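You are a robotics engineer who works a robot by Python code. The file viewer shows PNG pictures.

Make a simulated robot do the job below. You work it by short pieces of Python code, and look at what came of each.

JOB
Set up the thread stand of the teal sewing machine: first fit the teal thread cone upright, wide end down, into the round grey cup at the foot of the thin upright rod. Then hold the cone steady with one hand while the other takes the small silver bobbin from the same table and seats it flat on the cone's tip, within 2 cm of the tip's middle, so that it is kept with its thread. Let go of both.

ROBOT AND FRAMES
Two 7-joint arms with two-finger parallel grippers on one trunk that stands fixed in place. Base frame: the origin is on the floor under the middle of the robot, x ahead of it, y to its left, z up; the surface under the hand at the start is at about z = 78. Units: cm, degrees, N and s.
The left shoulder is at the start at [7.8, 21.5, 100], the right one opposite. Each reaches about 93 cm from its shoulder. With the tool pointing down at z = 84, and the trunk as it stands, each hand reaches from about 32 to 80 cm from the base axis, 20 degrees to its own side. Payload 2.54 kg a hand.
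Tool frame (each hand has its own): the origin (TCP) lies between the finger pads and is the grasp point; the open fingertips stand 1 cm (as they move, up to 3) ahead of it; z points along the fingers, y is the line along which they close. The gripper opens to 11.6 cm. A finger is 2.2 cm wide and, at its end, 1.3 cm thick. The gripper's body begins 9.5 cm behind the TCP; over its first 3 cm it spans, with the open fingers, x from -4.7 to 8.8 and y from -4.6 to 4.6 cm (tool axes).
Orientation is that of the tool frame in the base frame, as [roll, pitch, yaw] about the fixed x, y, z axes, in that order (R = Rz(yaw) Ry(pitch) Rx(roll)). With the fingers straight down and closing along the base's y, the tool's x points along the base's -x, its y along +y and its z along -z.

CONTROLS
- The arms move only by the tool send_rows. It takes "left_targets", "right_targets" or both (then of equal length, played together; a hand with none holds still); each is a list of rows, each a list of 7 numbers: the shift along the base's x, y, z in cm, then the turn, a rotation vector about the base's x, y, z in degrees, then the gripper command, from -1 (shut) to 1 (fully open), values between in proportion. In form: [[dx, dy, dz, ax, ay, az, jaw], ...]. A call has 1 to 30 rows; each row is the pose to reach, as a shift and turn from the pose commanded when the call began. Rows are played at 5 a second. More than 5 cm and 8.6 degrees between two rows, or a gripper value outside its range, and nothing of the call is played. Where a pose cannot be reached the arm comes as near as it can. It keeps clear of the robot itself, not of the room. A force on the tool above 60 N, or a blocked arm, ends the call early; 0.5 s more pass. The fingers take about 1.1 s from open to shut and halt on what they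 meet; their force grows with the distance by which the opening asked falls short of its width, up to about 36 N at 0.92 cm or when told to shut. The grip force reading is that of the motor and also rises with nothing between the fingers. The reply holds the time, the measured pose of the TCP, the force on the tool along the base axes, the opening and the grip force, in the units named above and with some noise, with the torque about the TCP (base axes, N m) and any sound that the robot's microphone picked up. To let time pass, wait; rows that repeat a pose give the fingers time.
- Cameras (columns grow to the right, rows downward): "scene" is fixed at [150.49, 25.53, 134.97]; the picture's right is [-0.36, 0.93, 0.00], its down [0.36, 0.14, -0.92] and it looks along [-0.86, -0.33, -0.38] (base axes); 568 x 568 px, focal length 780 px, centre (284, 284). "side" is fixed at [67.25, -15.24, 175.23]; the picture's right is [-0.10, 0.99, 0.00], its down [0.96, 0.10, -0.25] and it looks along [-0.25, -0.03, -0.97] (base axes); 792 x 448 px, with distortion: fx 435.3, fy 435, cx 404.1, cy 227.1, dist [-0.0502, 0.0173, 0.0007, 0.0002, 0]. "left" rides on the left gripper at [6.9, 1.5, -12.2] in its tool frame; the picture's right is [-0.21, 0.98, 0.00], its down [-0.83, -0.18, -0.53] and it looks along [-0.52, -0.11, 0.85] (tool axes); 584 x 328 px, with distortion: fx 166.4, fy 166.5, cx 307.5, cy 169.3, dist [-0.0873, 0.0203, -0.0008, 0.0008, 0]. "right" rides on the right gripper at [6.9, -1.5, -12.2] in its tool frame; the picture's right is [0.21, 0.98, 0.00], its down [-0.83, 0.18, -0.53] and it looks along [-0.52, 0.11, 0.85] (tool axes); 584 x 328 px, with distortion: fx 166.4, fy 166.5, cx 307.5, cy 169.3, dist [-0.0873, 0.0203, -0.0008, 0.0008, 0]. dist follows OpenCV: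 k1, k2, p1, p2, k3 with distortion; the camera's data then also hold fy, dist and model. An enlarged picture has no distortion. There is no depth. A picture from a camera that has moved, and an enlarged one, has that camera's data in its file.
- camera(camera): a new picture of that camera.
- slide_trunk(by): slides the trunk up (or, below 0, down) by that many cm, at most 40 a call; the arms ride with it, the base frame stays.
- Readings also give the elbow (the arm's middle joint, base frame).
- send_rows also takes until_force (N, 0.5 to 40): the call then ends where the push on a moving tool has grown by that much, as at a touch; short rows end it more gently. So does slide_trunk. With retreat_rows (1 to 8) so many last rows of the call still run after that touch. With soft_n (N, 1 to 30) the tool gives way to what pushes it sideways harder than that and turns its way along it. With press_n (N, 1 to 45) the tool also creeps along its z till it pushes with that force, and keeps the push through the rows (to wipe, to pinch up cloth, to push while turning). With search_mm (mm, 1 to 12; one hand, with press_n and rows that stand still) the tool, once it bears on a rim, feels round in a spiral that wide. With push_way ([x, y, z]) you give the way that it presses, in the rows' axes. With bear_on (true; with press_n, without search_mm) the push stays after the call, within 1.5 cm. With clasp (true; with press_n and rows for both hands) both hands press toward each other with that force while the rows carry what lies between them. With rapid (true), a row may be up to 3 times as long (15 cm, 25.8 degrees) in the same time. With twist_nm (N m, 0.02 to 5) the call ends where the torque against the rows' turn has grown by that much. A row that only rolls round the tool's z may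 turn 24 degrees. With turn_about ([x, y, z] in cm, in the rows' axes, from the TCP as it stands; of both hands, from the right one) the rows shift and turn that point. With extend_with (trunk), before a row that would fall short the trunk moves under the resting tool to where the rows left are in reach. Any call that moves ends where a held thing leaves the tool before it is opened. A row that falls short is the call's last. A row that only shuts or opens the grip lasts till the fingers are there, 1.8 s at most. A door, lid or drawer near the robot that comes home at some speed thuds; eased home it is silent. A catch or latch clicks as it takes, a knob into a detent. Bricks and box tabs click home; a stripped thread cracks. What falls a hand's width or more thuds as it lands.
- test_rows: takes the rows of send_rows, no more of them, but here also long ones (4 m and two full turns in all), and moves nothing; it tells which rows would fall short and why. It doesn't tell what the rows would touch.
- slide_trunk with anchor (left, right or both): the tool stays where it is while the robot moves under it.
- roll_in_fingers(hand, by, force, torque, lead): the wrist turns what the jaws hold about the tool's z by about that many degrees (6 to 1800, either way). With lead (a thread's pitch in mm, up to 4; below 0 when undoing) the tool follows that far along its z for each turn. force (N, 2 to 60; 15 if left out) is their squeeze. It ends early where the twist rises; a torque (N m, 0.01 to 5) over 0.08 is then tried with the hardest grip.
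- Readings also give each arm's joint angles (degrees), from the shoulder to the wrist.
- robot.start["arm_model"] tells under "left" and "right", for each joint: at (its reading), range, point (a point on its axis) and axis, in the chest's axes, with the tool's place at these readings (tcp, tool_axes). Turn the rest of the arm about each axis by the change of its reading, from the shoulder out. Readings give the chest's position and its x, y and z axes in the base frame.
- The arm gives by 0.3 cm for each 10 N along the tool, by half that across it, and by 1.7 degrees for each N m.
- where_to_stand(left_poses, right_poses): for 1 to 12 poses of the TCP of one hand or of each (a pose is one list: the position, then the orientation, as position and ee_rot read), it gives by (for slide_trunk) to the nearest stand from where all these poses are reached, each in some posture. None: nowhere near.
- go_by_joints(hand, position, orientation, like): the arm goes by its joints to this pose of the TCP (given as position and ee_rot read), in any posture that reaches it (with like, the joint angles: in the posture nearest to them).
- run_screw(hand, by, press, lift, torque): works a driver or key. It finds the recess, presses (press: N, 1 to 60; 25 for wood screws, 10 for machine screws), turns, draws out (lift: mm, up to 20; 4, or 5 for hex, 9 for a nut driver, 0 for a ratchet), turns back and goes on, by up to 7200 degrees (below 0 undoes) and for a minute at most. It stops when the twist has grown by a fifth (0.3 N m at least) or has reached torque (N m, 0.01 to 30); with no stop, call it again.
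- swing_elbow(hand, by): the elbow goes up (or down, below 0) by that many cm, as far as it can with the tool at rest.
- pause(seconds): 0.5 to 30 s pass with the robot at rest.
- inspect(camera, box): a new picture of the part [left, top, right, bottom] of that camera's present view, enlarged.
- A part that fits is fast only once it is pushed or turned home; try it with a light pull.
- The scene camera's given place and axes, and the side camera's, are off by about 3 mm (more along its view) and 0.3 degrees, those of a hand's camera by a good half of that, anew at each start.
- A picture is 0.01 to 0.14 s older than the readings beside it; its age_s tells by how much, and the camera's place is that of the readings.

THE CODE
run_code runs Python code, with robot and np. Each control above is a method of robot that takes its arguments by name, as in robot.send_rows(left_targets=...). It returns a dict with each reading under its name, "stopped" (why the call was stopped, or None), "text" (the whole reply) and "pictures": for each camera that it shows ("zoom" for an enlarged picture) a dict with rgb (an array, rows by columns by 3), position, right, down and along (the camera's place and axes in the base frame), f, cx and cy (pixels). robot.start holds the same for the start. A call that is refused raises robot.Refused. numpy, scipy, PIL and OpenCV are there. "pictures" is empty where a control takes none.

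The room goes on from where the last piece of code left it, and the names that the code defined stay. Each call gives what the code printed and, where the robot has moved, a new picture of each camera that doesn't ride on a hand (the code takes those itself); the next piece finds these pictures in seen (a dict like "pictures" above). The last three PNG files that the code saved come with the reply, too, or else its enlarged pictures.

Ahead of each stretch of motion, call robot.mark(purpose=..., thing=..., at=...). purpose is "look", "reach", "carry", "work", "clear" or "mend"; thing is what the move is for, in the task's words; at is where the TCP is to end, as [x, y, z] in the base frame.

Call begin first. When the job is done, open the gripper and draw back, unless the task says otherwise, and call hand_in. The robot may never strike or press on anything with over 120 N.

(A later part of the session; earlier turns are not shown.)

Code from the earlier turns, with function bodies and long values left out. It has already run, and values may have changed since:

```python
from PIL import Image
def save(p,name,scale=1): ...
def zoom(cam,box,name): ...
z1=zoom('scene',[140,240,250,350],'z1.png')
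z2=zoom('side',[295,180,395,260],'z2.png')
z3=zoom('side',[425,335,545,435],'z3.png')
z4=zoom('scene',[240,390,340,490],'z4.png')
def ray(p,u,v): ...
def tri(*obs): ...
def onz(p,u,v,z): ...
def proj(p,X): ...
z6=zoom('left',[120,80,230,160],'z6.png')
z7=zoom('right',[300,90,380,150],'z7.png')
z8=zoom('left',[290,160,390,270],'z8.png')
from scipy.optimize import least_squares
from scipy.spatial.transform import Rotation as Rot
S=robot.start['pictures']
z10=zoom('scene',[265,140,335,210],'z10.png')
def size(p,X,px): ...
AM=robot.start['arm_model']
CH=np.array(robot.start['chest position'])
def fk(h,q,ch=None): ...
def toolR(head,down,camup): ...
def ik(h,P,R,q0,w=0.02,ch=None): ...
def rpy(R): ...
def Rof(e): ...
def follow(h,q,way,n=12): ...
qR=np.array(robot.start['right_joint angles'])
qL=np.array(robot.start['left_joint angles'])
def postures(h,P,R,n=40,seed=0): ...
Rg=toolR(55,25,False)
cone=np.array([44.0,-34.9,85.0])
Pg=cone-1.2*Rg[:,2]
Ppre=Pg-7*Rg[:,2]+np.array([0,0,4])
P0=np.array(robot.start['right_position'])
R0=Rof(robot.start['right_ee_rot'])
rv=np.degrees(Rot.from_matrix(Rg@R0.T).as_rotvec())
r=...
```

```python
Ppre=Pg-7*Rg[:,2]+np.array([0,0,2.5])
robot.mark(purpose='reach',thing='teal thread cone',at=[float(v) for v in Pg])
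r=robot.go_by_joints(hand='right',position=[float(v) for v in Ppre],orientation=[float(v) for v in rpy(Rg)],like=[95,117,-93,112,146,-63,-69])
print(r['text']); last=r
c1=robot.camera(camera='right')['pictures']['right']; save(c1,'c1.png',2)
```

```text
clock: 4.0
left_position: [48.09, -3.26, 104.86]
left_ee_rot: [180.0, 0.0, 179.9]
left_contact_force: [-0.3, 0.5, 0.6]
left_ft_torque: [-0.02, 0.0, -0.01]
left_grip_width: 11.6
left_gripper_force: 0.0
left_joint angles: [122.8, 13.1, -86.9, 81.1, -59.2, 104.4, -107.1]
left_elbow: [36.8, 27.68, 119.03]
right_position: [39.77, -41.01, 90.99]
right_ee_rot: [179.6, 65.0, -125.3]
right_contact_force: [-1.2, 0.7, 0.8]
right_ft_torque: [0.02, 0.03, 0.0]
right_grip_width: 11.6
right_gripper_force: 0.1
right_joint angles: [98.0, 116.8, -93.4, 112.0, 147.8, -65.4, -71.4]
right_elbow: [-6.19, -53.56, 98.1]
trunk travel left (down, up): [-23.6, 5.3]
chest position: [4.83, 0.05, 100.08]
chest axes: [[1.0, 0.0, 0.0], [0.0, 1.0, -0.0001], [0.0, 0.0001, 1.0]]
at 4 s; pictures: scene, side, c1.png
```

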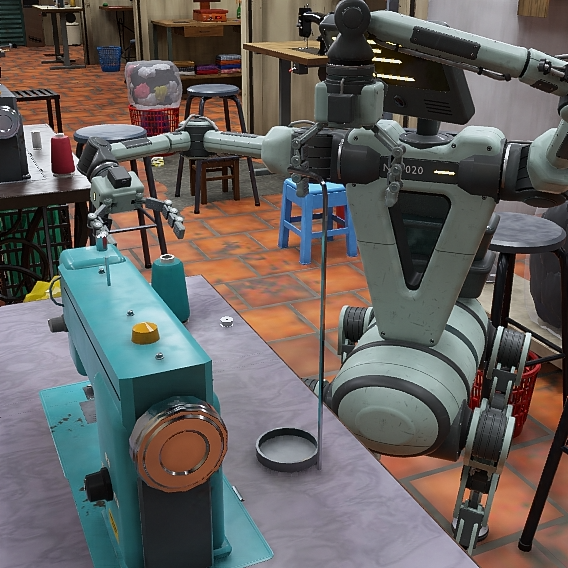

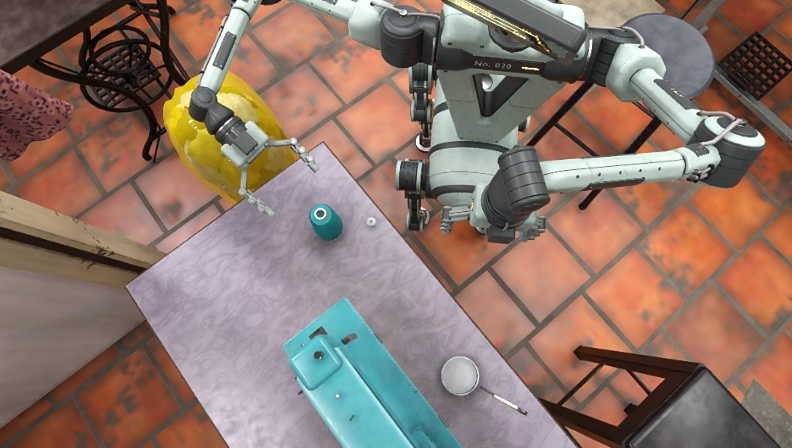

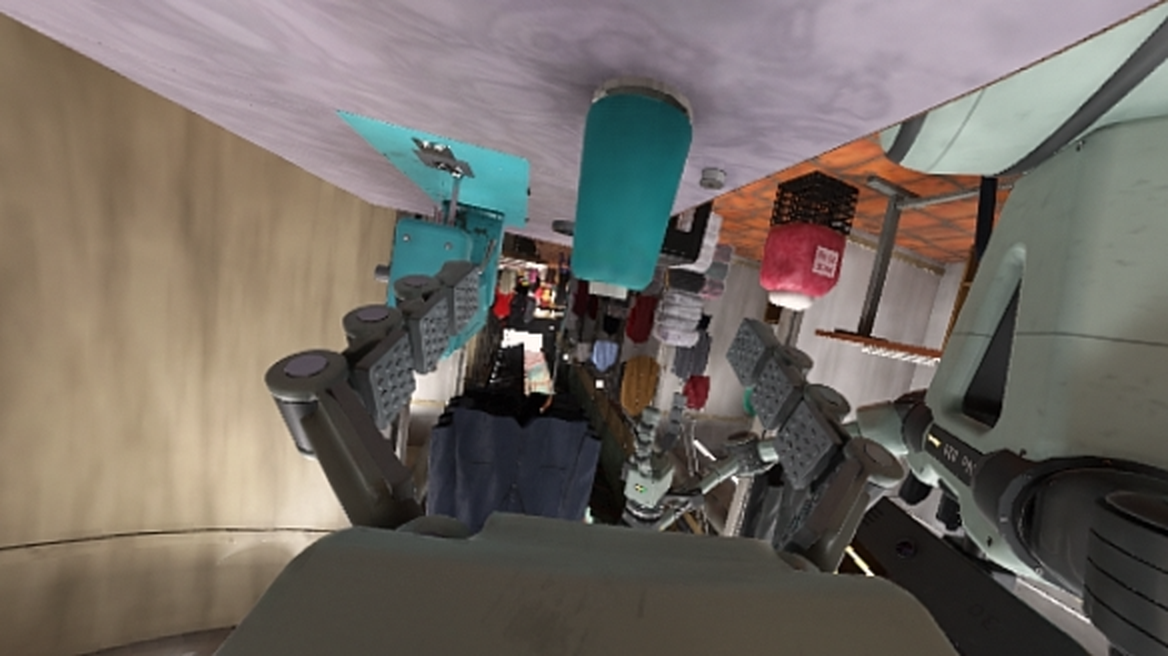

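```python
y1=zoom('right',[265,105,345,160],'y1.png')
y2=zoom('right',[280,30,380,105],'y2.png')
y3=zoom('scene',[60,110,220,270],'y3.png')
print(proj(y1,[44,-34.9,89.25]),proj(y2,[41.78,-25.3,78.32]),proj(y1,[73.3,-2.5,78.9]))
```

```text
y1.png (327, 584, 3) {'position': array([ 32.96, -53.2 ,  89.71]), 'right': array([-0.8535,  0.4847, -0.1914]), 'down': array([-0.224 , -0.0094,  0.9745]), 'along': array([0.4707, 0.8745, 0.1166]), 'f': 969.6, 'cx': 306.9, 'cy': 381.2, 'age_s': 0.036}
y2.png (327, 584, 3) {'position': array([ 32.96, -53.2 ,  89.71]), 'right': array([-0.8535,  0.4847, -0.1914]), 'down': array([-0.224 , -0.0094,  0.9745]), 'along': array([0.4707, 0.8745, 0.1166]), 'f': 650.5, 'cx': 198.0, 'cy': 581.6, 'age_s': 0.036}
y3.png (568, 568, 3) {'position': array([150.49,  25.53, 134.97]), 'right': array([-0.3578,  0.9338,  0.    ]), 'down': array([ 0.3588,  0.1375, -0.9233]), 'along': array([-0.8621, -0.3303, -0.3842]), 'f': 2770.0, 'cx': 795.2, 'cy': 617.7, 'age_s': 0.109}
[[285.59774754 239.36793357]] [[393.35768074 262.8862919 ]] [[185.25049288  68.01649211]]
at 4 s; pictures: y1.png, y2.png, y3.png
```

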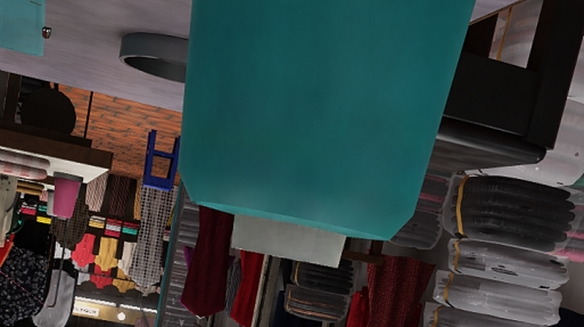

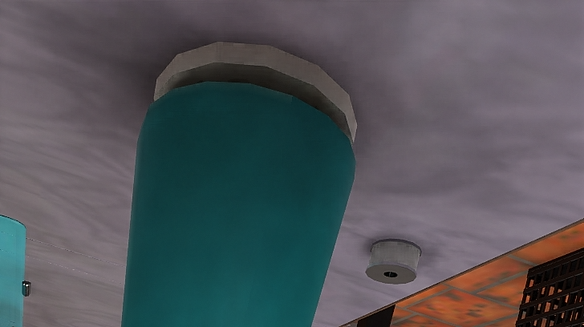

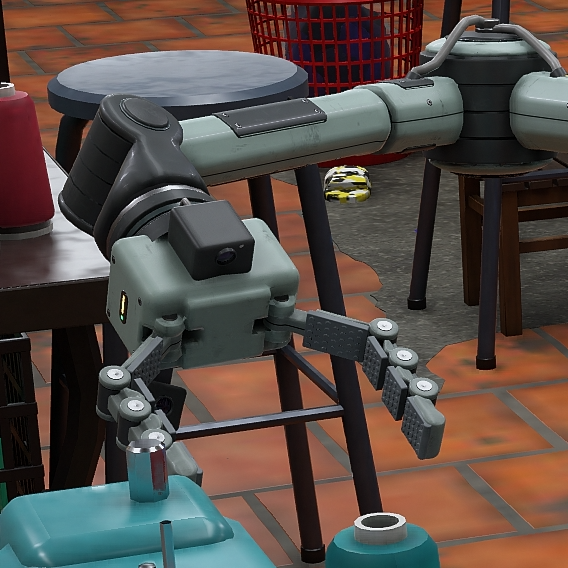

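```python
OBS=[('scene',z1,140,87,'tip'),('side',z2,259,187,'tip'),('left',z6,142,224,'tip'),('right',z7,256,217,'tip'),('right',y1,285,256,'tip'),
('scene',z1,447.5,409.5,'bob'),('side',z2,542,232.5,'bob'),('left',z6,426,90.5,'bob'),('right',z7,418.5,144.5,'bob'),('right',y2,391,273.5,'bob'),
('scene',z4,271,310,'cup'),('side',z3,284.5,180,'cup'),('left',z8,257,86,'cup'),
('scene',z4,451,453,'rod'),('side',z3,377,232,'rod'),('left',z8,302.5,90,'rod'),
('scene',z1,315,179,'c1'),('side',S['side'],324,142,'c1'),('left',S['left'],167/2,16/2,'c1'),('right',S['right'],666/2,(683-656)/2,'c1'),
('scene',z10,185,240,'hook'),('side',z3,431,270,'hook')]
CAMS=['scene','side','left','right']
def corr(p,c):
    A=np.c_[p['right'],p['down'],p['along']]
    B=A@Rot.from_rotvec(np.radians(c[3:])).as_matrix()
    q=dict(p); q['position']=np.array(p['position'])+A@c[:3]; q['right'],q['down'],q['along']=B.T
    return q
def BA(OBS,verbose=True):
    names=sorted({o[4] for o in OBS})
    X0=np.concatenate([tri(*[(o[1],o[2],o[3]) for o in OBS if o[4]==n])[0] for n in names])
    sg=np.array([.3,.3,.5,.3,.3,.3]*2+[.18,.18,.25,.18,.18,.18]*2)
    def f(x):
        res=list(x[:24]/sg)
        for c,p,u,v,n in OBS:
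            i=CAMS.index(c); j=names.index(n); X=x[24+3*j:27+3*j]
            dist=np.linalg.norm(X-p['position'])
            s=np.hypot(1.0,(0.03 if i>1 else 0.0)*p['f']/dist)
            res+=list((proj(corr(p,x[6*i:6*i+6]),X)[0]-[u,v])/s)
        return np.array(res)
    s=least_squares(f,np.r_[np.zeros(24),X0])
    sd=np.sqrt(np.diag(np.linalg.inv(s.jac.T@s.jac)))
    C={c:s.x[6*i:6*i+6] for i,c in enumerate(CAMS)}; X={n:s.x[24+3*j:27+3*j] for j,n in enumerate(names)}
    if verbose:
        for c in C: print(c,C[c].round(2))
        for j,n in enumerate(names): print(n,X[n].round(2),sd[24+3*j:27+3*j].round(2))
        print('res',np.abs(s.fun[24:]).reshape(-1,2).max(1).round(1))
    return C,X
C,X=BA(OBS)
```

```text
scene [ 0.49  0.   -0.16  0.05  0.29  0.12]
side [-0.17  0.01 -0.17 -0.1   0.21 -0.04]
left [-0.14  0.08 -0.01  0.07 -0.24  0.06]
right [ 0.06 -0.04  0.04 -0.04  0.06  0.05]
bob [ 41.67 -25.35  78.76] [0.07 0.13 0.1 ]
c1 [ 22.58 -39.65  77.71] [0.15 0.16 0.15]
cup [73.27 -2.54 79.14] [0.13 0.15 0.13]
hook [ 73.25  -2.62 114.18] [0.15 0.14 0.13]
rod [75.3   2.29 77.99] [0.14 0.16 0.14]
tip [ 43.88 -34.84  89.57] [0.07 0.12 0.1 ]
res [0.1 0.4 0.6 0.6 0.2 0.3 0.4 0.5 0.3 0.2 0.4 0.6 2.2 0.4 0.7 1.7 0.1 0.8
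 1.  1.2 0.1 0.3]
at 4 s; pictures: none, as the robot has not moved
```

```python
def jaw(w): return float(np.clip(w/11.6*2-1,-1,1))
def ease(n):
    s=np.linspace(0,1,n+1)[1:]; return 0.5-0.5*np.cos(np.pi*s)
def pose(h,r=None):
    r=r or last
    return np.array(r[h+'_position']),Rof(r[h+'_ee_rot'])
def bez(ctrl,s):
    c=[np.array(a,float) for a in ctrl]
    while len(c)>1: c=[a+(b-a)*s for a,b in zip(c[:-1],c[1:])]
    return c[0]
def mkrows(P0,R0,ctrl,R1,n,w0,w1,rot_by=1.0):
    rv=np.degrees(Rot.from_matrix(R1@R0.T).as_rotvec()); rows=[]
    for s in ease(n):
        rows.append([float(v) for v in list(bez([P0]+list(ctrl),s)-P0)+list(rv*min(1,s/rot_by))+[jaw(w0+(w1-w0)*s)]])
    return rows
def brief(r,h):
    print(r['stopped'],{k:r[k] for k in r if k.startswith(h)})
cone=np.array([43.88,-34.84,84.8]); Pg=cone-1.2*Rg[:,2]
rows=mkrows(Ppre,Rg,[Pg-3*Rg[:,2],Pg],Rg,7,11.6,8.5)
rows.append(rows[-1][:6]+[jaw(4.7)])
robot.mark(purpose='reach',thing='teal thread cone',at=[float(v) for v in Pg])
r=robot.send_rows(right_targets=rows); last=r; print(r['text']); print(Pg)
c1=robot.camera(camera='right')['pictures']['right']; save(c1,'c1.png',2)
y4=zoom('side',[260,160,390,260],'y4.png')
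y5=zoom('left',[60,50,230,180],'y5.png')
```

```text
clock: 6.6
left_position: [48.09, -3.26, 104.88]
left_ee_rot: [180.0, 0.0, 179.9]
left_contact_force: [-0.5, 1.2, -0.6]
left_ft_torque: [0.02, 0.04, -0.01]
left_grip_width: 11.6
left_gripper_force: 0.0
left_joint angles: [122.9, 13.1, -86.8, 81.1, -59.2, 104.4, -107.2]
left_elbow: [36.8, 27.68, 119.03]
right_position: [43.16, -35.68, 85.35]
right_ee_rot: [-179.8, 64.9, -125.1]
right_contact_force: [0.2, -1.0, 0.1]
right_ft_torque: [0.04, -0.01, -0.01]
right_grip_width: 5.75
right_gripper_force: 32.6
right_joint angles: [96.3, 111.3, -102.8, 117.1, 146.5, -50.5, -75.3]
right_elbow: [-2.9, -55.04, 98.36]
right joints allow a turn about the tool's z of: [260.0, -110.0]
trunk travel left (down, up): [-23.6, 5.3]
chest position: [4.83, 0.05, 100.07]
chest axes: [[1.0, 0.0, 0.0], [0.0, 1.0, 0.0], [0.0, 0.0, 1.0]]
[ 43.25619585 -35.73088465  85.30714191]
y4.png (447, 792, 3) {'position': array([ 67.25, -15.24, 175.23]), 'right': array([-0.104 ,  0.9946,  0.    ]), 'down': array([ 0.9618,  0.1006, -0.2546]), 'along': array([-0.2532, -0.0265, -0.967 ]), 'f': 1931.6, 'cx': 749.0, 'cy': 300.1, 'age_s': 0.078}
y5.png (327, 584, 3) {'position': array([ 41.09,  -1.66, 117.08]), 'right': array([2.142e-01, 9.768e-01, 6.000e-04]), 'down': array([ 0.8251, -0.1814,  0.535 ]), 'along': array([ 0.5228, -0.114 , -0.8448]), 'f': 380.4, 'cx': 693.9, 'cy': 299.3, 'age_s': 0.016}
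at 7 s; pictures: scene, side, c1.png, y4.png, y5.png
```

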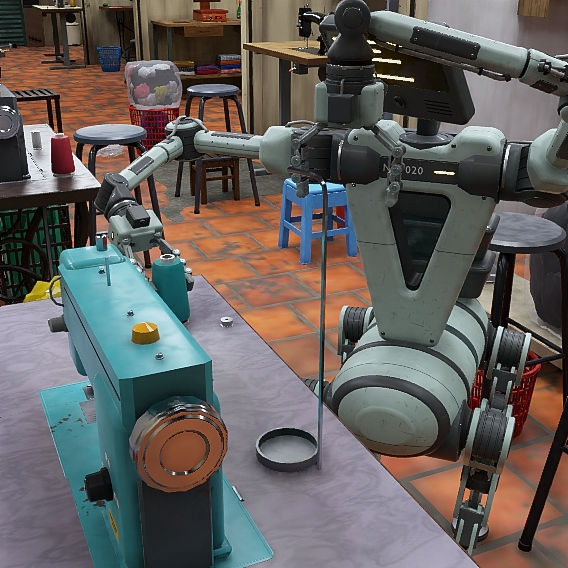

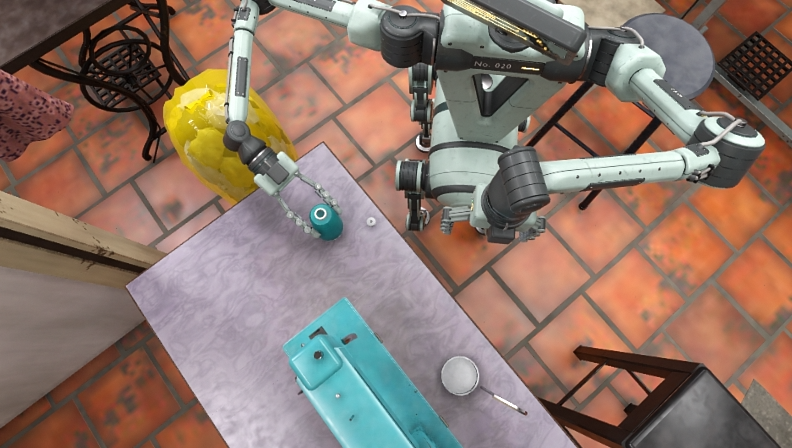

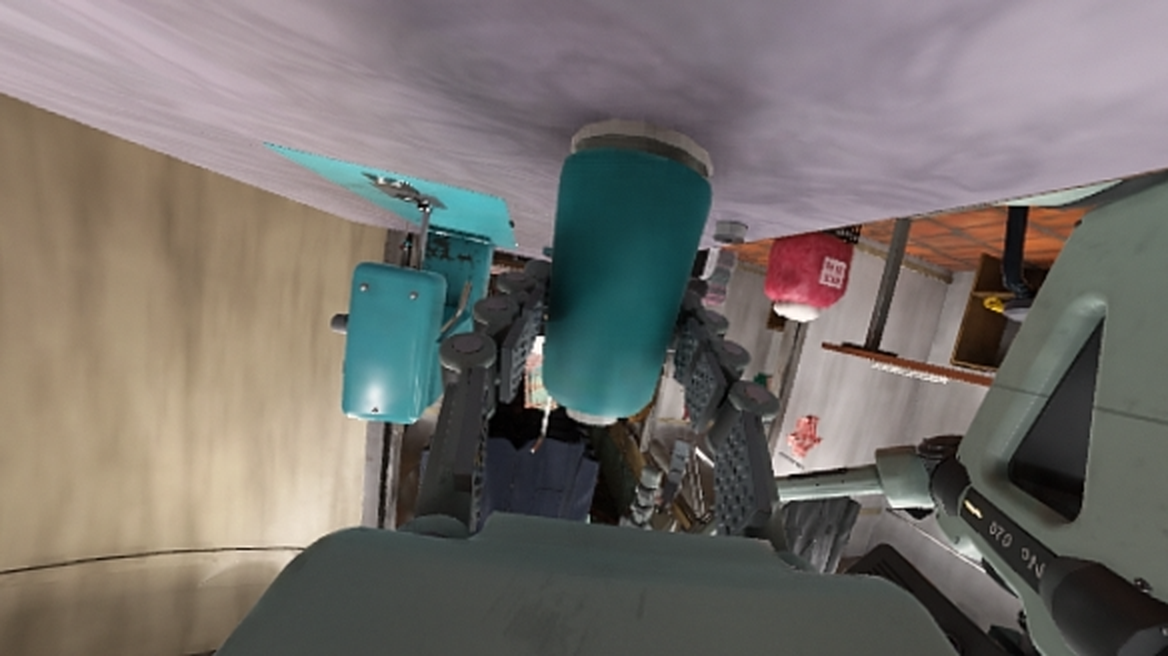

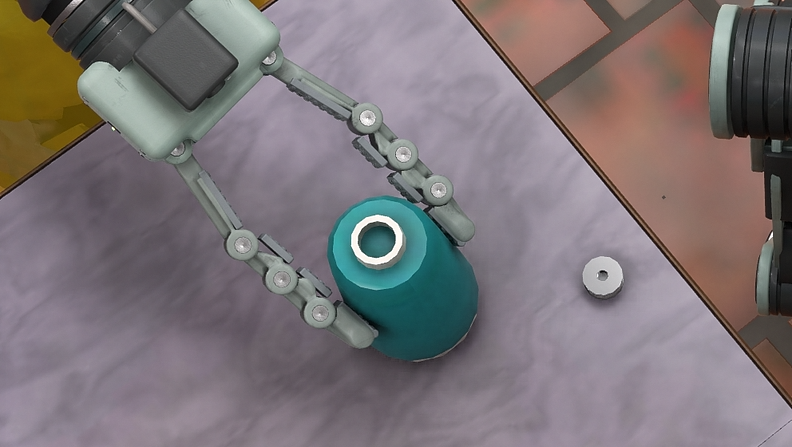

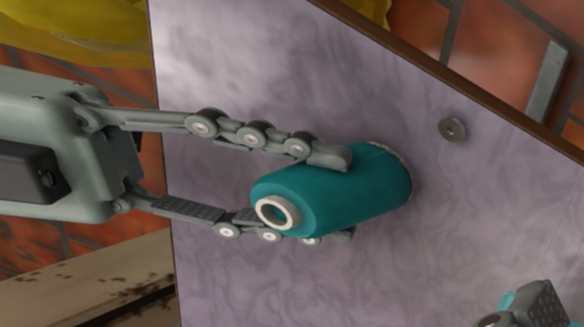

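```python
def cc(cam,p): return corr(p,C[cam])
Pm,Rm=pose('right')
for n,a,b in [('base',(270,58),(86,118)),('j1',(367,117),(202,125)),('j2',(403,153),(252,135)),('j3',(438,190),(298,146)),('end',(468,240),(349,157)),('j1b',(241,245),(226,231)),('j2b',(281,279),(270,236)),('tip',(377,240),(274,213))]:
    Xp,e=tri((cc('side',y4),*a),(cc('left',y5),*b)); print(n,Xp,e,((Xp-Pm)@Rm).round(2))
tip_off=Xp-Pm; print(tip_off)
# open left fingertip
Pl,Rl=pose('left',robot.start)
for uv in [(243,313),(303,468),(356,432)]:
    o,d=ray(cc('scene',z10),*uv)
    for xx in (Pl[0]+1.1,Pl[0]-1.1):
        print(uv,((o+d*(xx-o[0])/d[0]-Pl)@Rl).round(2))
ref_hold=zoom('right',[240,45,390,225],'y6.png')
```

```text
base [ 35.72 -41.1   90.06] [0.02, 0.02] [-0.57  2.94 -9.9 ]
j1 [ 37.43 -36.61  87.95] [0.02, 0.02] [-0.63  4.14 -4.79]
j2 [ 38.68 -34.87  86.86] [0.04, 0.04] [-0.56  4.12 -2.39]
j3 [ 40.05 -33.12  85.86] [0.05, 0.05] [-0.59  4.02  0.05]
end [ 41.72 -31.74  83.65] [0.12, 0.12] [0.52 3.45 2.88]
j1b [ 44.42 -41.47  88.17] [0.04, 0.04] [-0.85 -4.38 -4.81]
j2b [ 45.67 -39.58  87.2 ] [0.01, 0.01] [-0.93 -4.3  -2.35]
tip [ 43.86 -34.86  89.5 ] [0.05, 0.05] [-4.21 -0.1  -0.79]
[0.7  0.82 4.15]
(243, 313) [-1.11 -7.22 -1.61]
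(243, 313) [ 1.09 -8.01 -0.99]
(303, 468) [-1.11 -6.08  1.07]
(303, 468) [ 1.09 -6.86  1.75]
(356, 432) [-1.11 -5.11  0.32]
(356, 432) [ 1.09 -5.86  0.99]
y6.png (327, 584, 3) {'position': array([ 36.34, -48.02,  84.12]), 'right': array([-0.85  ,  0.4891, -0.1955]), 'down': array([-0.2279, -0.0069,  0.9737]), 'along': array([0.4748, 0.8722, 0.1173]), 'f': 287.4, 'cx': 278.0, 'cy': 228.0, 'age_s': 0.039}
at 7 s; pictures: y6.png
```

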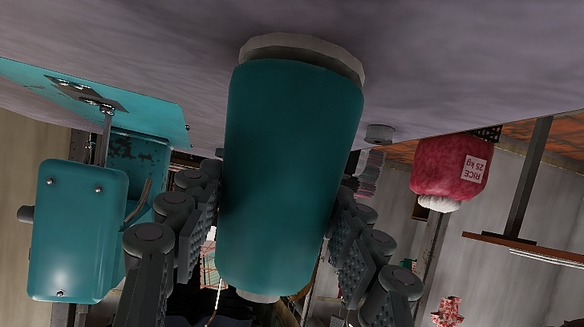

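```python
cup=X['cup'].copy()
Pab=np.array([cup[0]-0.68,cup[1]-0.84,Pg[2]+3.2])
rows=mkrows(Pg,Rg,[Pg+[0,0,8],Pab+[-2,-2,3.5],Pab],Rg,20,4.7,4.7)
print(np.linalg.norm(np.diff(np.array(rows)[:,:3],axis=0),axis=1).max())
rows=mkrows(Pg,Rg,[Pg+[0,0,8],Pab+[-2,-2,3.5],Pab],Rg,24,4.7,4.7)
robot.mark(purpose='carry',thing='teal thread cone',at=[float(Pab[0]),float(Pab[1]),float(Pg[2]+0.3)])
r=robot.send_rows(right_targets=rows); last=r; print(r['text']); print(Pab)
w1=zoom('scene',[215,320,365,490],'w1.png')
w2=zoom('side',[405,325,535,425],'w2.png')
w3=zoom('right',[240,20,390,225],'w3.png')
```

```text
4.945402333625164
clock: 11.9
left_position: [48.1, -3.26, 104.88]
left_ee_rot: [180.0, 0.0, 179.9]
left_contact_force: [0.4, 0.8, 0.4]
left_ft_torque: [-0.01, -0.04, 0.0]
left_grip_width: 11.6
left_gripper_force: 0.1
left_joint angles: [123.3, 13.0, -87.1, 80.7, -58.9, 104.5, -107.4]
left_elbow: [36.54, 27.27, 119.13]
right_position: [72.64, -3.29, 88.5]
right_ee_rot: [-179.8, 64.9, -125.1]
right_contact_force: [0.2, -0.1, -2.1]
right_ft_torque: [-0.02, -0.01, -0.01]
right_grip_width: 5.75
right_gripper_force: 32.9
right_joint angles: [93.8, 42.2, -97.8, 87.8, 116.7, -21.8, -26.2]
right_elbow: [34.74, -43.57, 101.49]
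right joints allow a turn about the tool's z of: [230.0, -150.0]
trunk travel left (down, up): [-23.6, 5.3]
chest position: [4.74, 0.07, 99.87]
chest axes: [[1.0, 0.0, -0.0001], [0.0, 1.0, 0.0], [0.0001, 0.0, 1.0]]
[72.58575142 -3.3839024  88.50714191]
w1.png (568, 568, 3) {'position': array([150.49,  25.53, 134.97]), 'right': array([-0.3578,  0.9338,  0.    ]), 'down': array([ 0.3588,  0.1375, -0.9233]), 'along': array([-0.8621, -0.3303, -0.3842]), 'f': 2607.1, 'cx': 264.0, 'cy': -120.3, 'age_s': 0.085}
w2.png (447, 792, 3) {'position': array([ 67.25, -15.24, 175.23]), 'right': array([-0.104 ,  0.9946,  0.    ]), 'down': array([ 0.9618,  0.1006, -0.2546]), 'along': array([-0.2532, -0.0265, -0.967 ]), 'f': 1901.1, 'cx': 104.5, 'cy': -428.7, 'age_s': 0.083}
w3.png (327, 584, 3) {'position': array([ 65.75, -15.7 ,  87.25]), 'right': array([-0.85  ,  0.4892, -0.1957]), 'down': array([-0.2272, -0.0053,  0.9738]), 'along': array([0.4753, 0.8722, 0.1156]), 'f': 249.4, 'cx': 279.9, 'cy': 241.0, 'age_s': 0.045}
at 12 s; pictures: scene, side, w1.png, w2.png, w3.png
```

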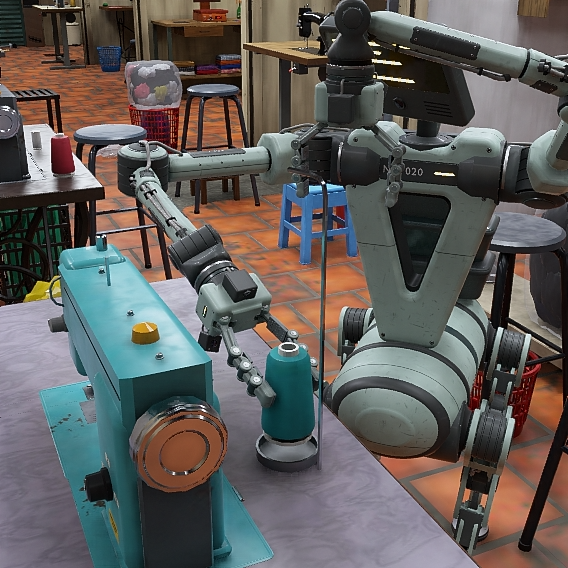

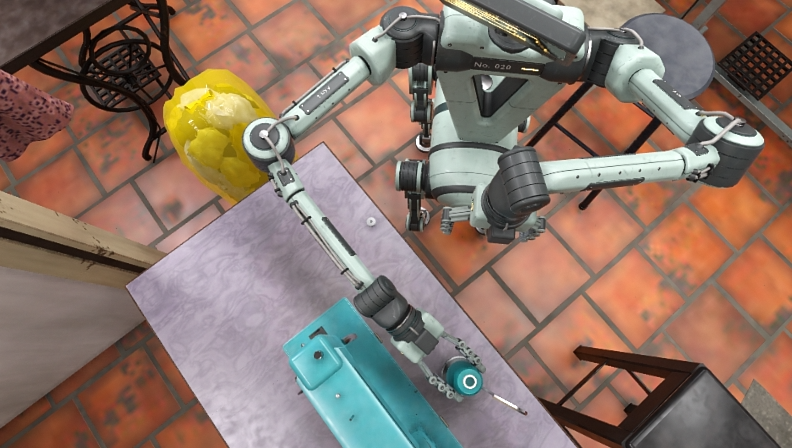

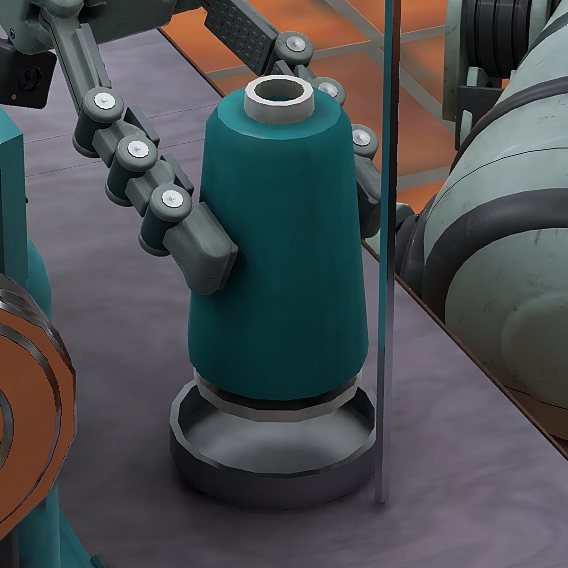

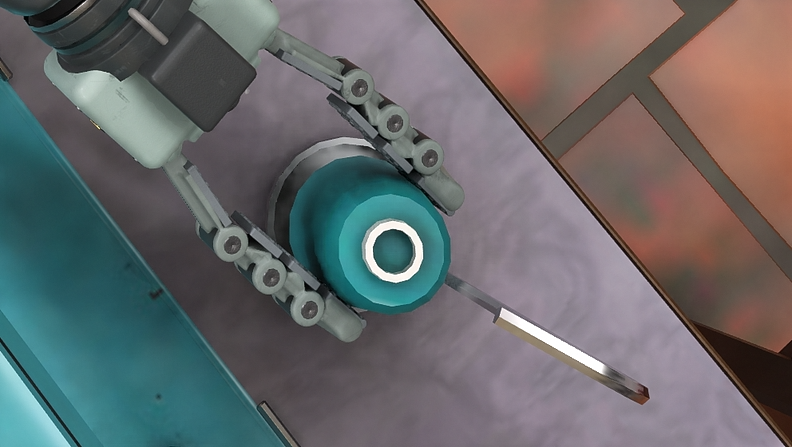

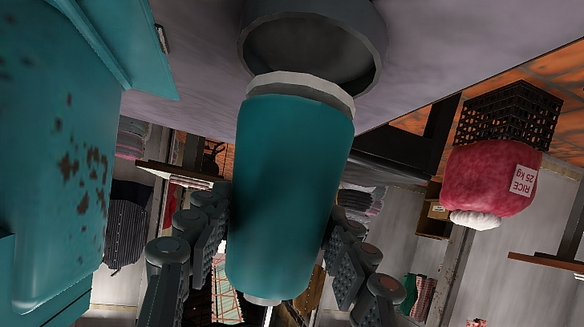

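```python
from PIL import ImageDraw
t,e=tri((cc('scene',w1),279.5,90),(cc('side',w2),393,251)); print(t,e,cup)
def circ(c,r,n=48):
    a=np.linspace(0,2*np.pi,n,endpoint=False); return np.array(c)+r*np.c_[np.cos(a),np.sin(a),0*a]
def overlay(p,sets,name,scale=2):
    im=Image.fromarray(np.asarray(p['rgb']).astype('uint8')); im=im.resize((im.width*scale,im.height*scale),Image.LANCZOS); d=ImageDraw.Draw(im)
    for pts,col in sets:
        for u,v in proj(p,pts)*scale: d.ellipse([u-1.2,v-1.2,u+1.2,v+1.2],fill=col)
    im.save(name)
sets=[(circ(cup,3.97),'red'),(circ([t[0],t[1],t[2]-11.9],3.0),'yellow'),(circ(t,1.2),'yellow')]
overlay(cc('right',w3),sets,'o1.png'); overlay(cc('scene',w1),sets,'o2.png')
```

```text
[73.28 -2.51 92.81] [0.05, 0.05] [73.26575142 -2.5439024  79.13517703]
at 12 s; pictures: o1.png, o2.png
```

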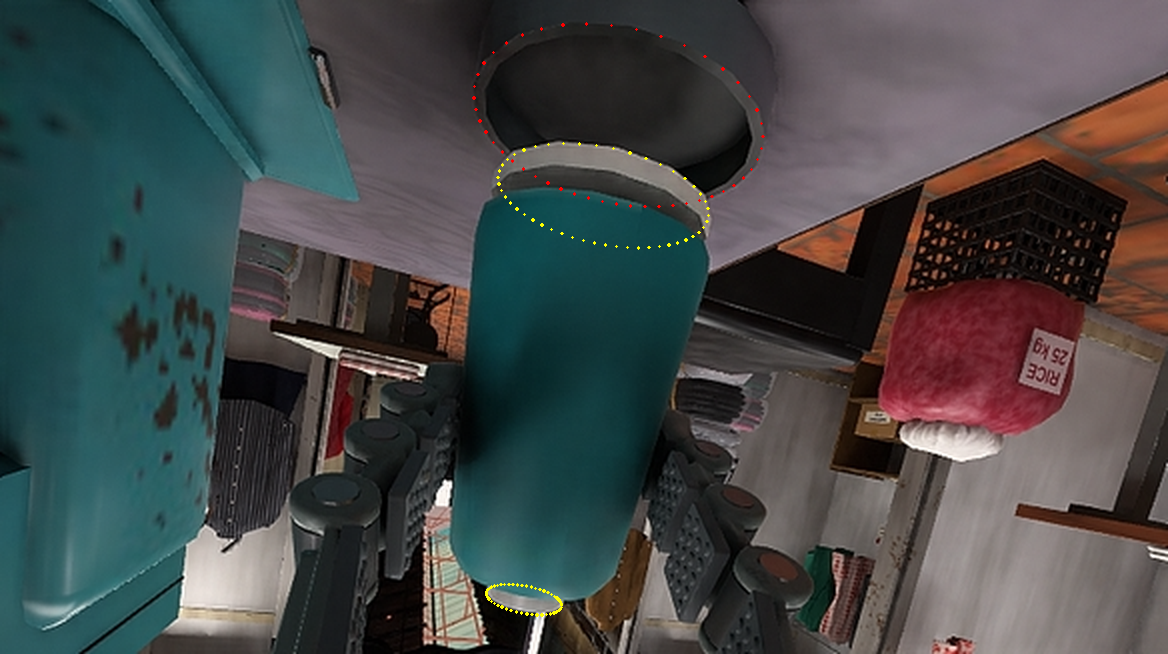

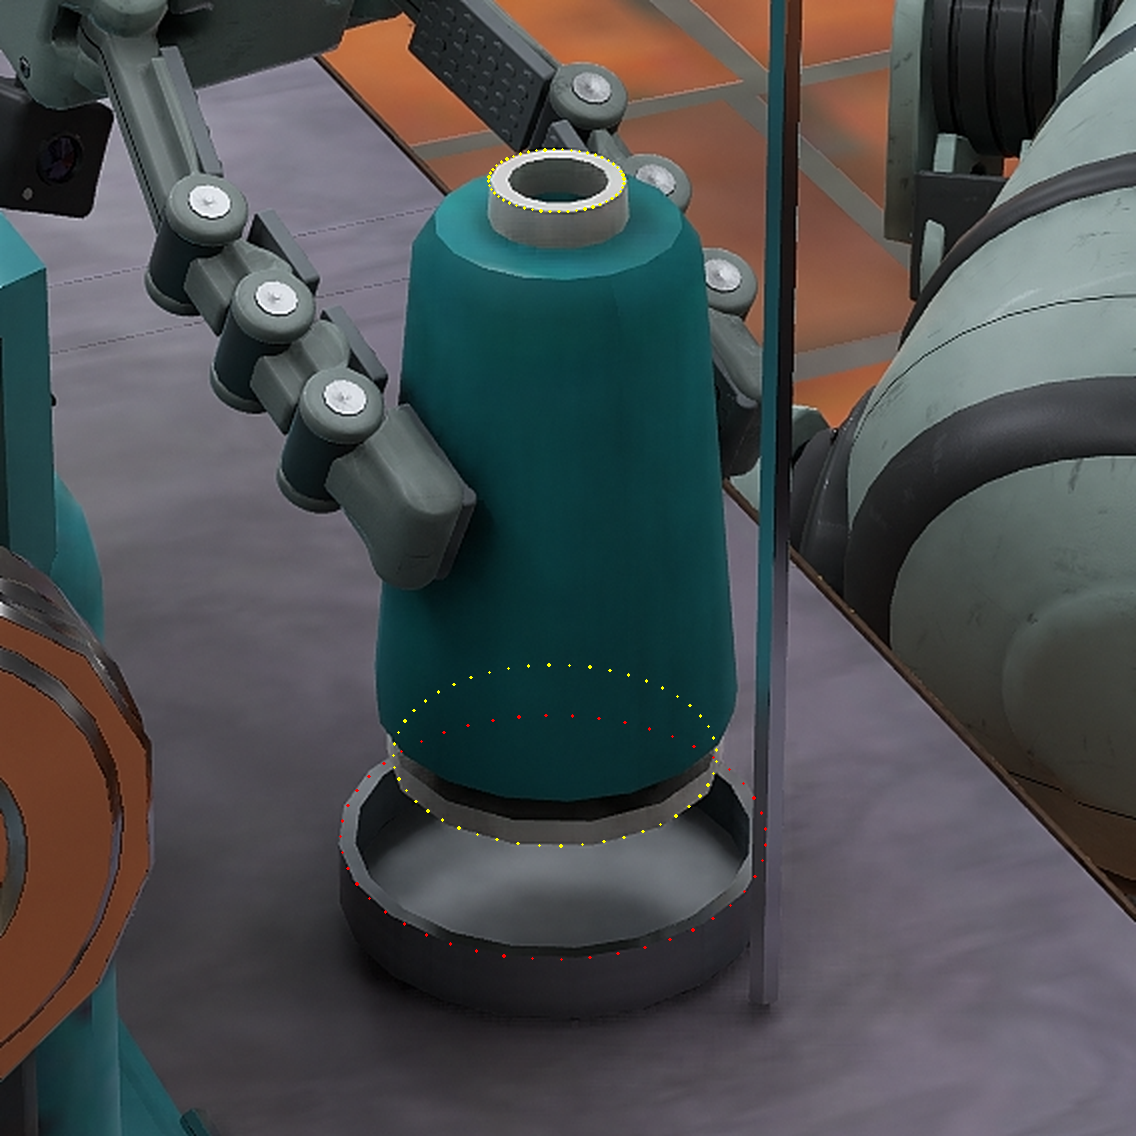

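```python
robot.mark(purpose='carry',thing='teal thread cone',at=[float(Pab[0]),float(Pab[1]),float(Pg[2]+0.2)])
rows=[[0,0,-d,0,0,0,jaw(4.7)] for d in (0.4,0.9,1.4,1.9,2.3,2.6,2.8,2.95,3.1,3.2,3.3,3.4)]
r=robot.send_rows(right_targets=rows,until_force=3.0); last=r; print(r['text'])
w1=zoom('scene',[215,320,365,490],'w1.png')
w2=zoom('side',[405,325,535,425],'w2.png')
w3=zoom('right',[240,20,390,225],'w3.png')
```

```text
clock: 13.6
left_position: [48.08, -3.25, 104.88]
left_ee_rot: [180.0, 0.0, 179.9]
left_contact_force: [0.1, 1.1, -0.1]
left_ft_torque: [-0.03, 0.0, 0.01]
left_grip_width: 11.6
left_gripper_force: 0.2
left_joint angles: [123.2, 13.1, -87.1, 80.8, -58.9, 104.4, -107.4]
left_elbow: [36.5, 27.57, 118.89]
right_position: [72.69, -3.26, 86.67]
right_ee_rot: [-179.8, 65.1, -125.0]
right_contact_force: [-0.9, -0.4, 1.1]
right_ft_torque: [0.01, -0.07, -0.05]
right_grip_width: 5.75
right_gripper_force: 33.0
right_joint angles: [92.0, 41.8, -98.3, 87.4, 117.3, -20.2, -28.2]
right_elbow: [35.21, -43.16, 100.59]
right joints allow a turn about the tool's z of: [230.0, -150.0]
trunk travel left (down, up): [-23.7, 5.3]
chest position: [4.76, -0.01, 99.85]
chest axes: [[1.0, 0.0, 0.0001], [0.0, 1.0, 0.0001], [-0.0001, -0.0001, 1.0]]
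stopped in row 6 (right hand): the force on the tool changed by as much as was asked; the commanded pose now lies on the row's line, as far along as the tool got
w1.png (568, 568, 3) {'position': array([150.49,  25.53, 134.97]), 'right': array([-0.3578,  0.9338,  0.    ]), 'down': array([ 0.3588,  0.1375, -0.9233]), 'along': array([-0.8621, -0.3303, -0.3842]), 'f': 2607.1, 'cx': 264.0, 'cy': -120.3, 'age_s': 0.125}
w2.png (447, 792, 3) {'position': array([ 67.25, -15.24, 175.23]), 'right': array([-0.104 ,  0.9946,  0.    ]), 'down': array([ 0.9618,  0.1006, -0.2546]), 'along': array([-0.2532, -0.0265, -0.967 ]), 'f': 1901.1, 'cx': 104.5, 'cy': -428.7, 'age_s': 0.123}
w3.png (327, 584, 3) {'position': array([ 65.86, -15.68,  85.59]), 'right': array([-0.8501,  0.4887, -0.1959]), 'down': array([-0.2277, -0.006 ,  0.9737]), 'along': array([0.4747, 0.8725, 0.1164]), 'f': 249.4, 'cx': 279.9, 'cy': 241.0, 'age_s': 0.018}
at 14 s; pictures: scene, side, w1.png, w2.png, w3.png
```

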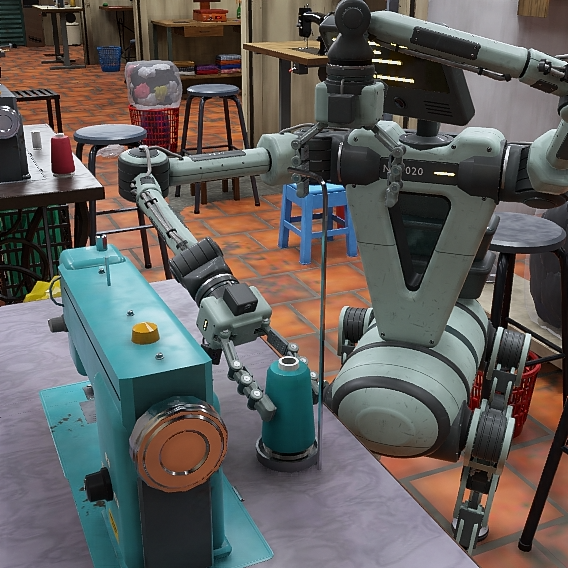

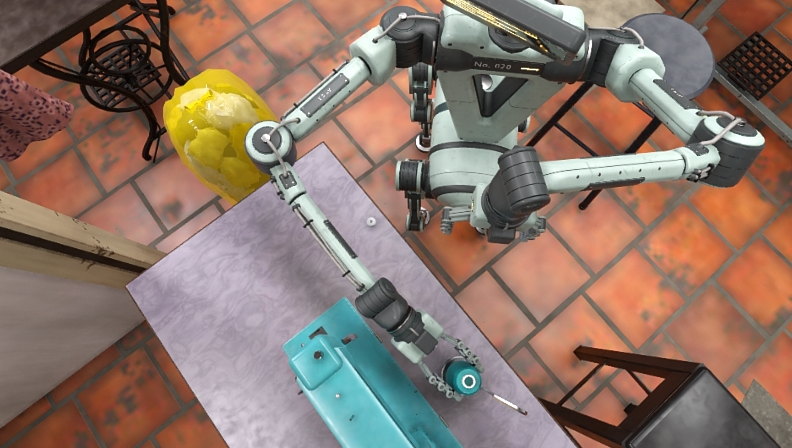

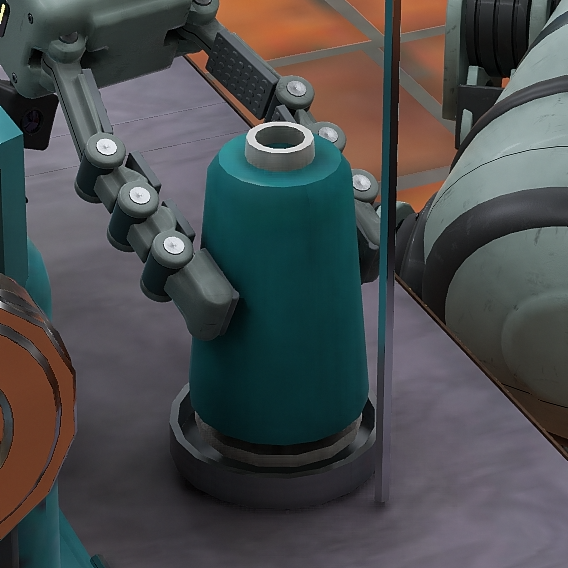

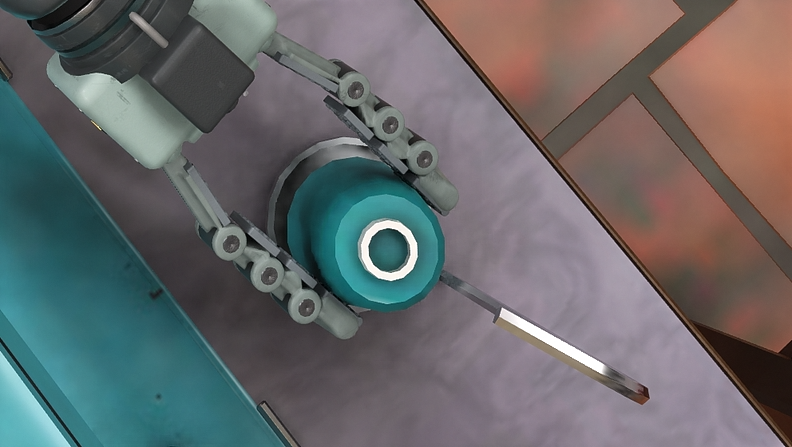

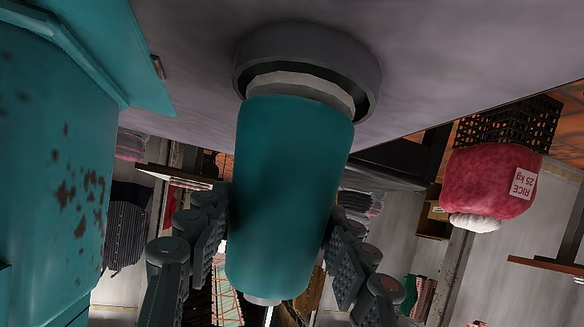

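```python
r=robot.pause(seconds=0.6); last=r; brief(r,'right')
w1=zoom('scene',[245,400,335,490],'w1.png')
w3=zoom('right',[265,45,385,115],'w3.png')
w4=zoom('left',[300,165,365,220],'w4.png')
```

```text
None {'right_position': [72.68, -3.25, 86.67], 'right_ee_rot': [-179.7, 65.1, -125.0], 'right_contact_force': [0.2, 0.2, -1.1], 'right_mean force': [0.08, -0.06, 0.38], 'right_ft_torque': [0.0, -0.03, 0.0], 'right_grip_width': 5.75, 'right_gripper_force': 32.9, 'right_joint angles': [92.0, 41.8, -98.3, 87.4, 117.3, -20.1, -28.2], 'right_elbow': [35.21, -43.16, 100.59]}
w1.png (568, 568, 3) {'position': array([150.49,  25.53, 134.97]), 'right': array([-0.3578,  0.9338,  0.    ]), 'down': array([ 0.3588,  0.1375, -0.9233]), 'along': array([-0.8621, -0.3303, -0.3842]), 'f': 4924.5, 'cx': 246.1, 'cy': -732.1, 'age_s': 0.128}
w3.png (327, 584, 3) {'position': array([ 65.85, -15.67,  85.59]), 'right': array([-0.85  ,  0.4887, -0.1963]), 'down': array([-0.228 , -0.0056,  0.9736]), 'along': array([0.4748, 0.8725, 0.1162]), 'f': 706.9, 'cx': 212.4, 'cy': 559.8, 'age_s': 0.021}
w4.png (327, 584, 3) {'position': array([ 41.09,  -1.65, 117.08]), 'right': array([2.142e-01, 9.768e-01, 7.000e-04]), 'down': array([ 0.8251, -0.1814,  0.5351]), 'along': array([ 0.5229, -0.114 , -0.8448]), 'f': 973.6, 'cx': 143.0, 'cy': 25.3, 'age_s': 0.031}
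at 14 s; pictures: scene, side, w1.png, w3.png, w4.png
```

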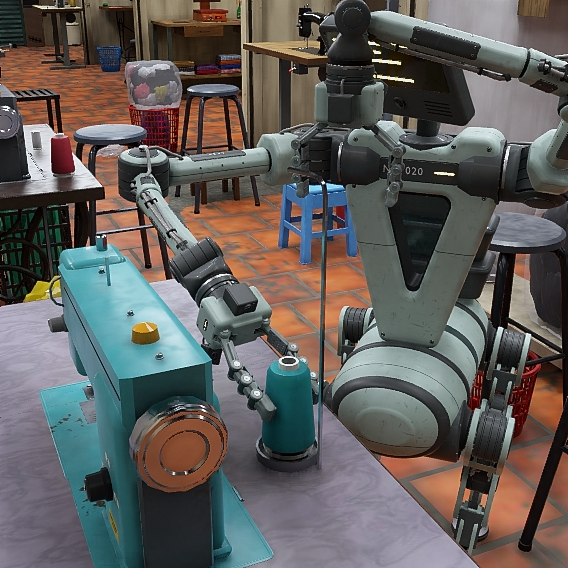

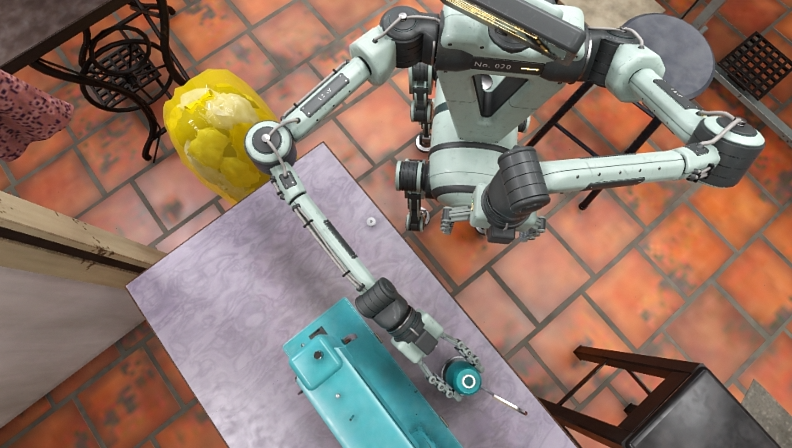

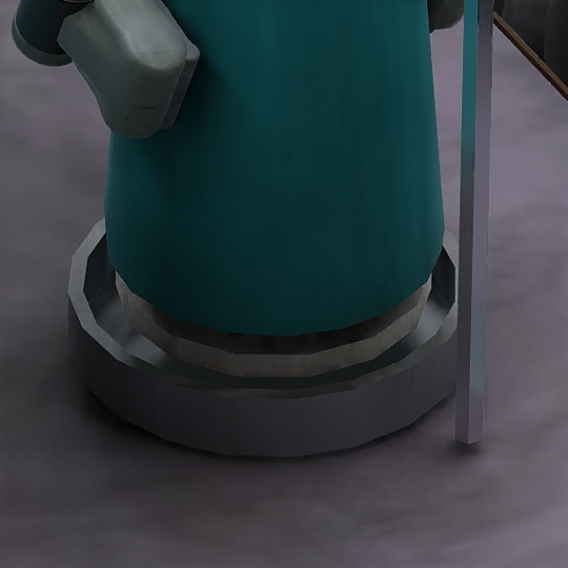

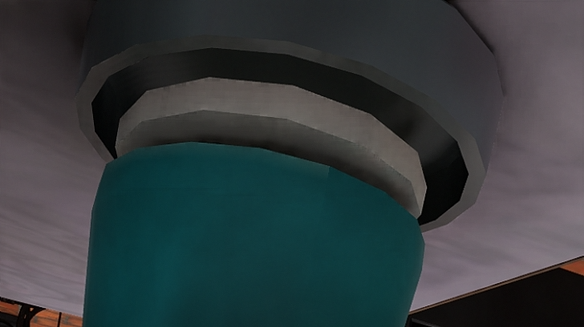

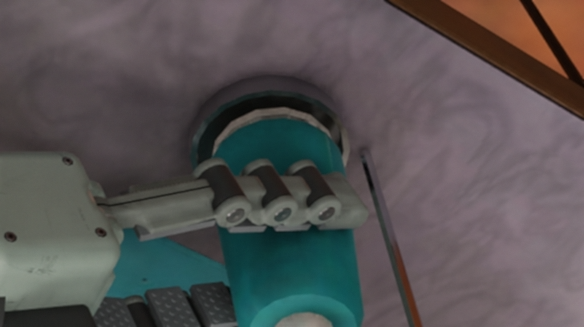

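```python
robot.mark(purpose='work',thing='teal thread cone',at=[float(Pab[0]),float(Pab[1]),float(Pg[2]+0.2)])
rows=[[-0.05,-0.06,-0.12,0,0,0,jaw(4.7)],[-0.08,-0.1,-0.25,0,0,0,jaw(4.7)]]
r=robot.send_rows(right_targets=rows); last=r; print(r['text'])
w1=zoom('scene',[245,400,335,490],'w1.png')
w3=zoom('right',[265,45,385,115],'w3.png')
```

```text
clock: 14.7
left_position: [48.06, -3.26, 104.9]
left_ee_rot: [180.0, 0.0, 179.9]
left_contact_force: [0.4, 0.6, -0.2]
left_ft_torque: [0.01, -0.02, -0.02]
left_grip_width: 11.6
left_gripper_force: 0.0
left_joint angles: [123.2, 13.1, -87.1, 80.8, -58.9, 104.4, -107.4]
left_elbow: [36.52, 27.58, 119.02]
right_position: [72.6, -3.43, 86.62]
right_ee_rot: [-179.3, 65.6, -124.5]
right_contact_force: [0.6, 0.1, 2.8]
right_ft_torque: [0.17, -0.21, 0.01]
right_grip_width: 5.75
right_gripper_force: 31.9
right_joint angles: [91.7, 42.1, -98.2, 87.9, 117.0, -19.4, -28.2]
right_elbow: [35.26, -43.72, 100.5]
right joints allow a turn about the tool's z of: [230.0, -150.0]
trunk travel left (down, up): [-23.7, 5.3]
chest position: [4.75, 0.0, 99.86]
chest axes: [[1.0, 0.0, 0.0003], [0.0, 1.0, 0.0], [-0.0003, 0.0, 1.0]]
w1.png (568, 568, 3) {'position': array([150.49,  25.53, 134.97]), 'right': array([-0.3578,  0.9338,  0.    ]), 'down': array([ 0.3588,  0.1375, -0.9233]), 'along': array([-0.8621, -0.3303, -0.3842]), 'f': 4924.5, 'cx': 246.1, 'cy': -732.1, 'age_s': 0.08}
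w3.png (327, 584, 3) {'position': array([ 65.74, -15.69,  85.47]), 'right': array([-0.8481,  0.49  , -0.202 ]), 'down': array([-0.2364, -0.0086,  0.9716]), 'along': array([0.4743, 0.8717, 0.1231]), 'f': 706.9, 'cx': 212.4, 'cy': 559.8, 'age_s': 0.04}
at 15 s; pictures: scene, side, w1.png, w3.png
```

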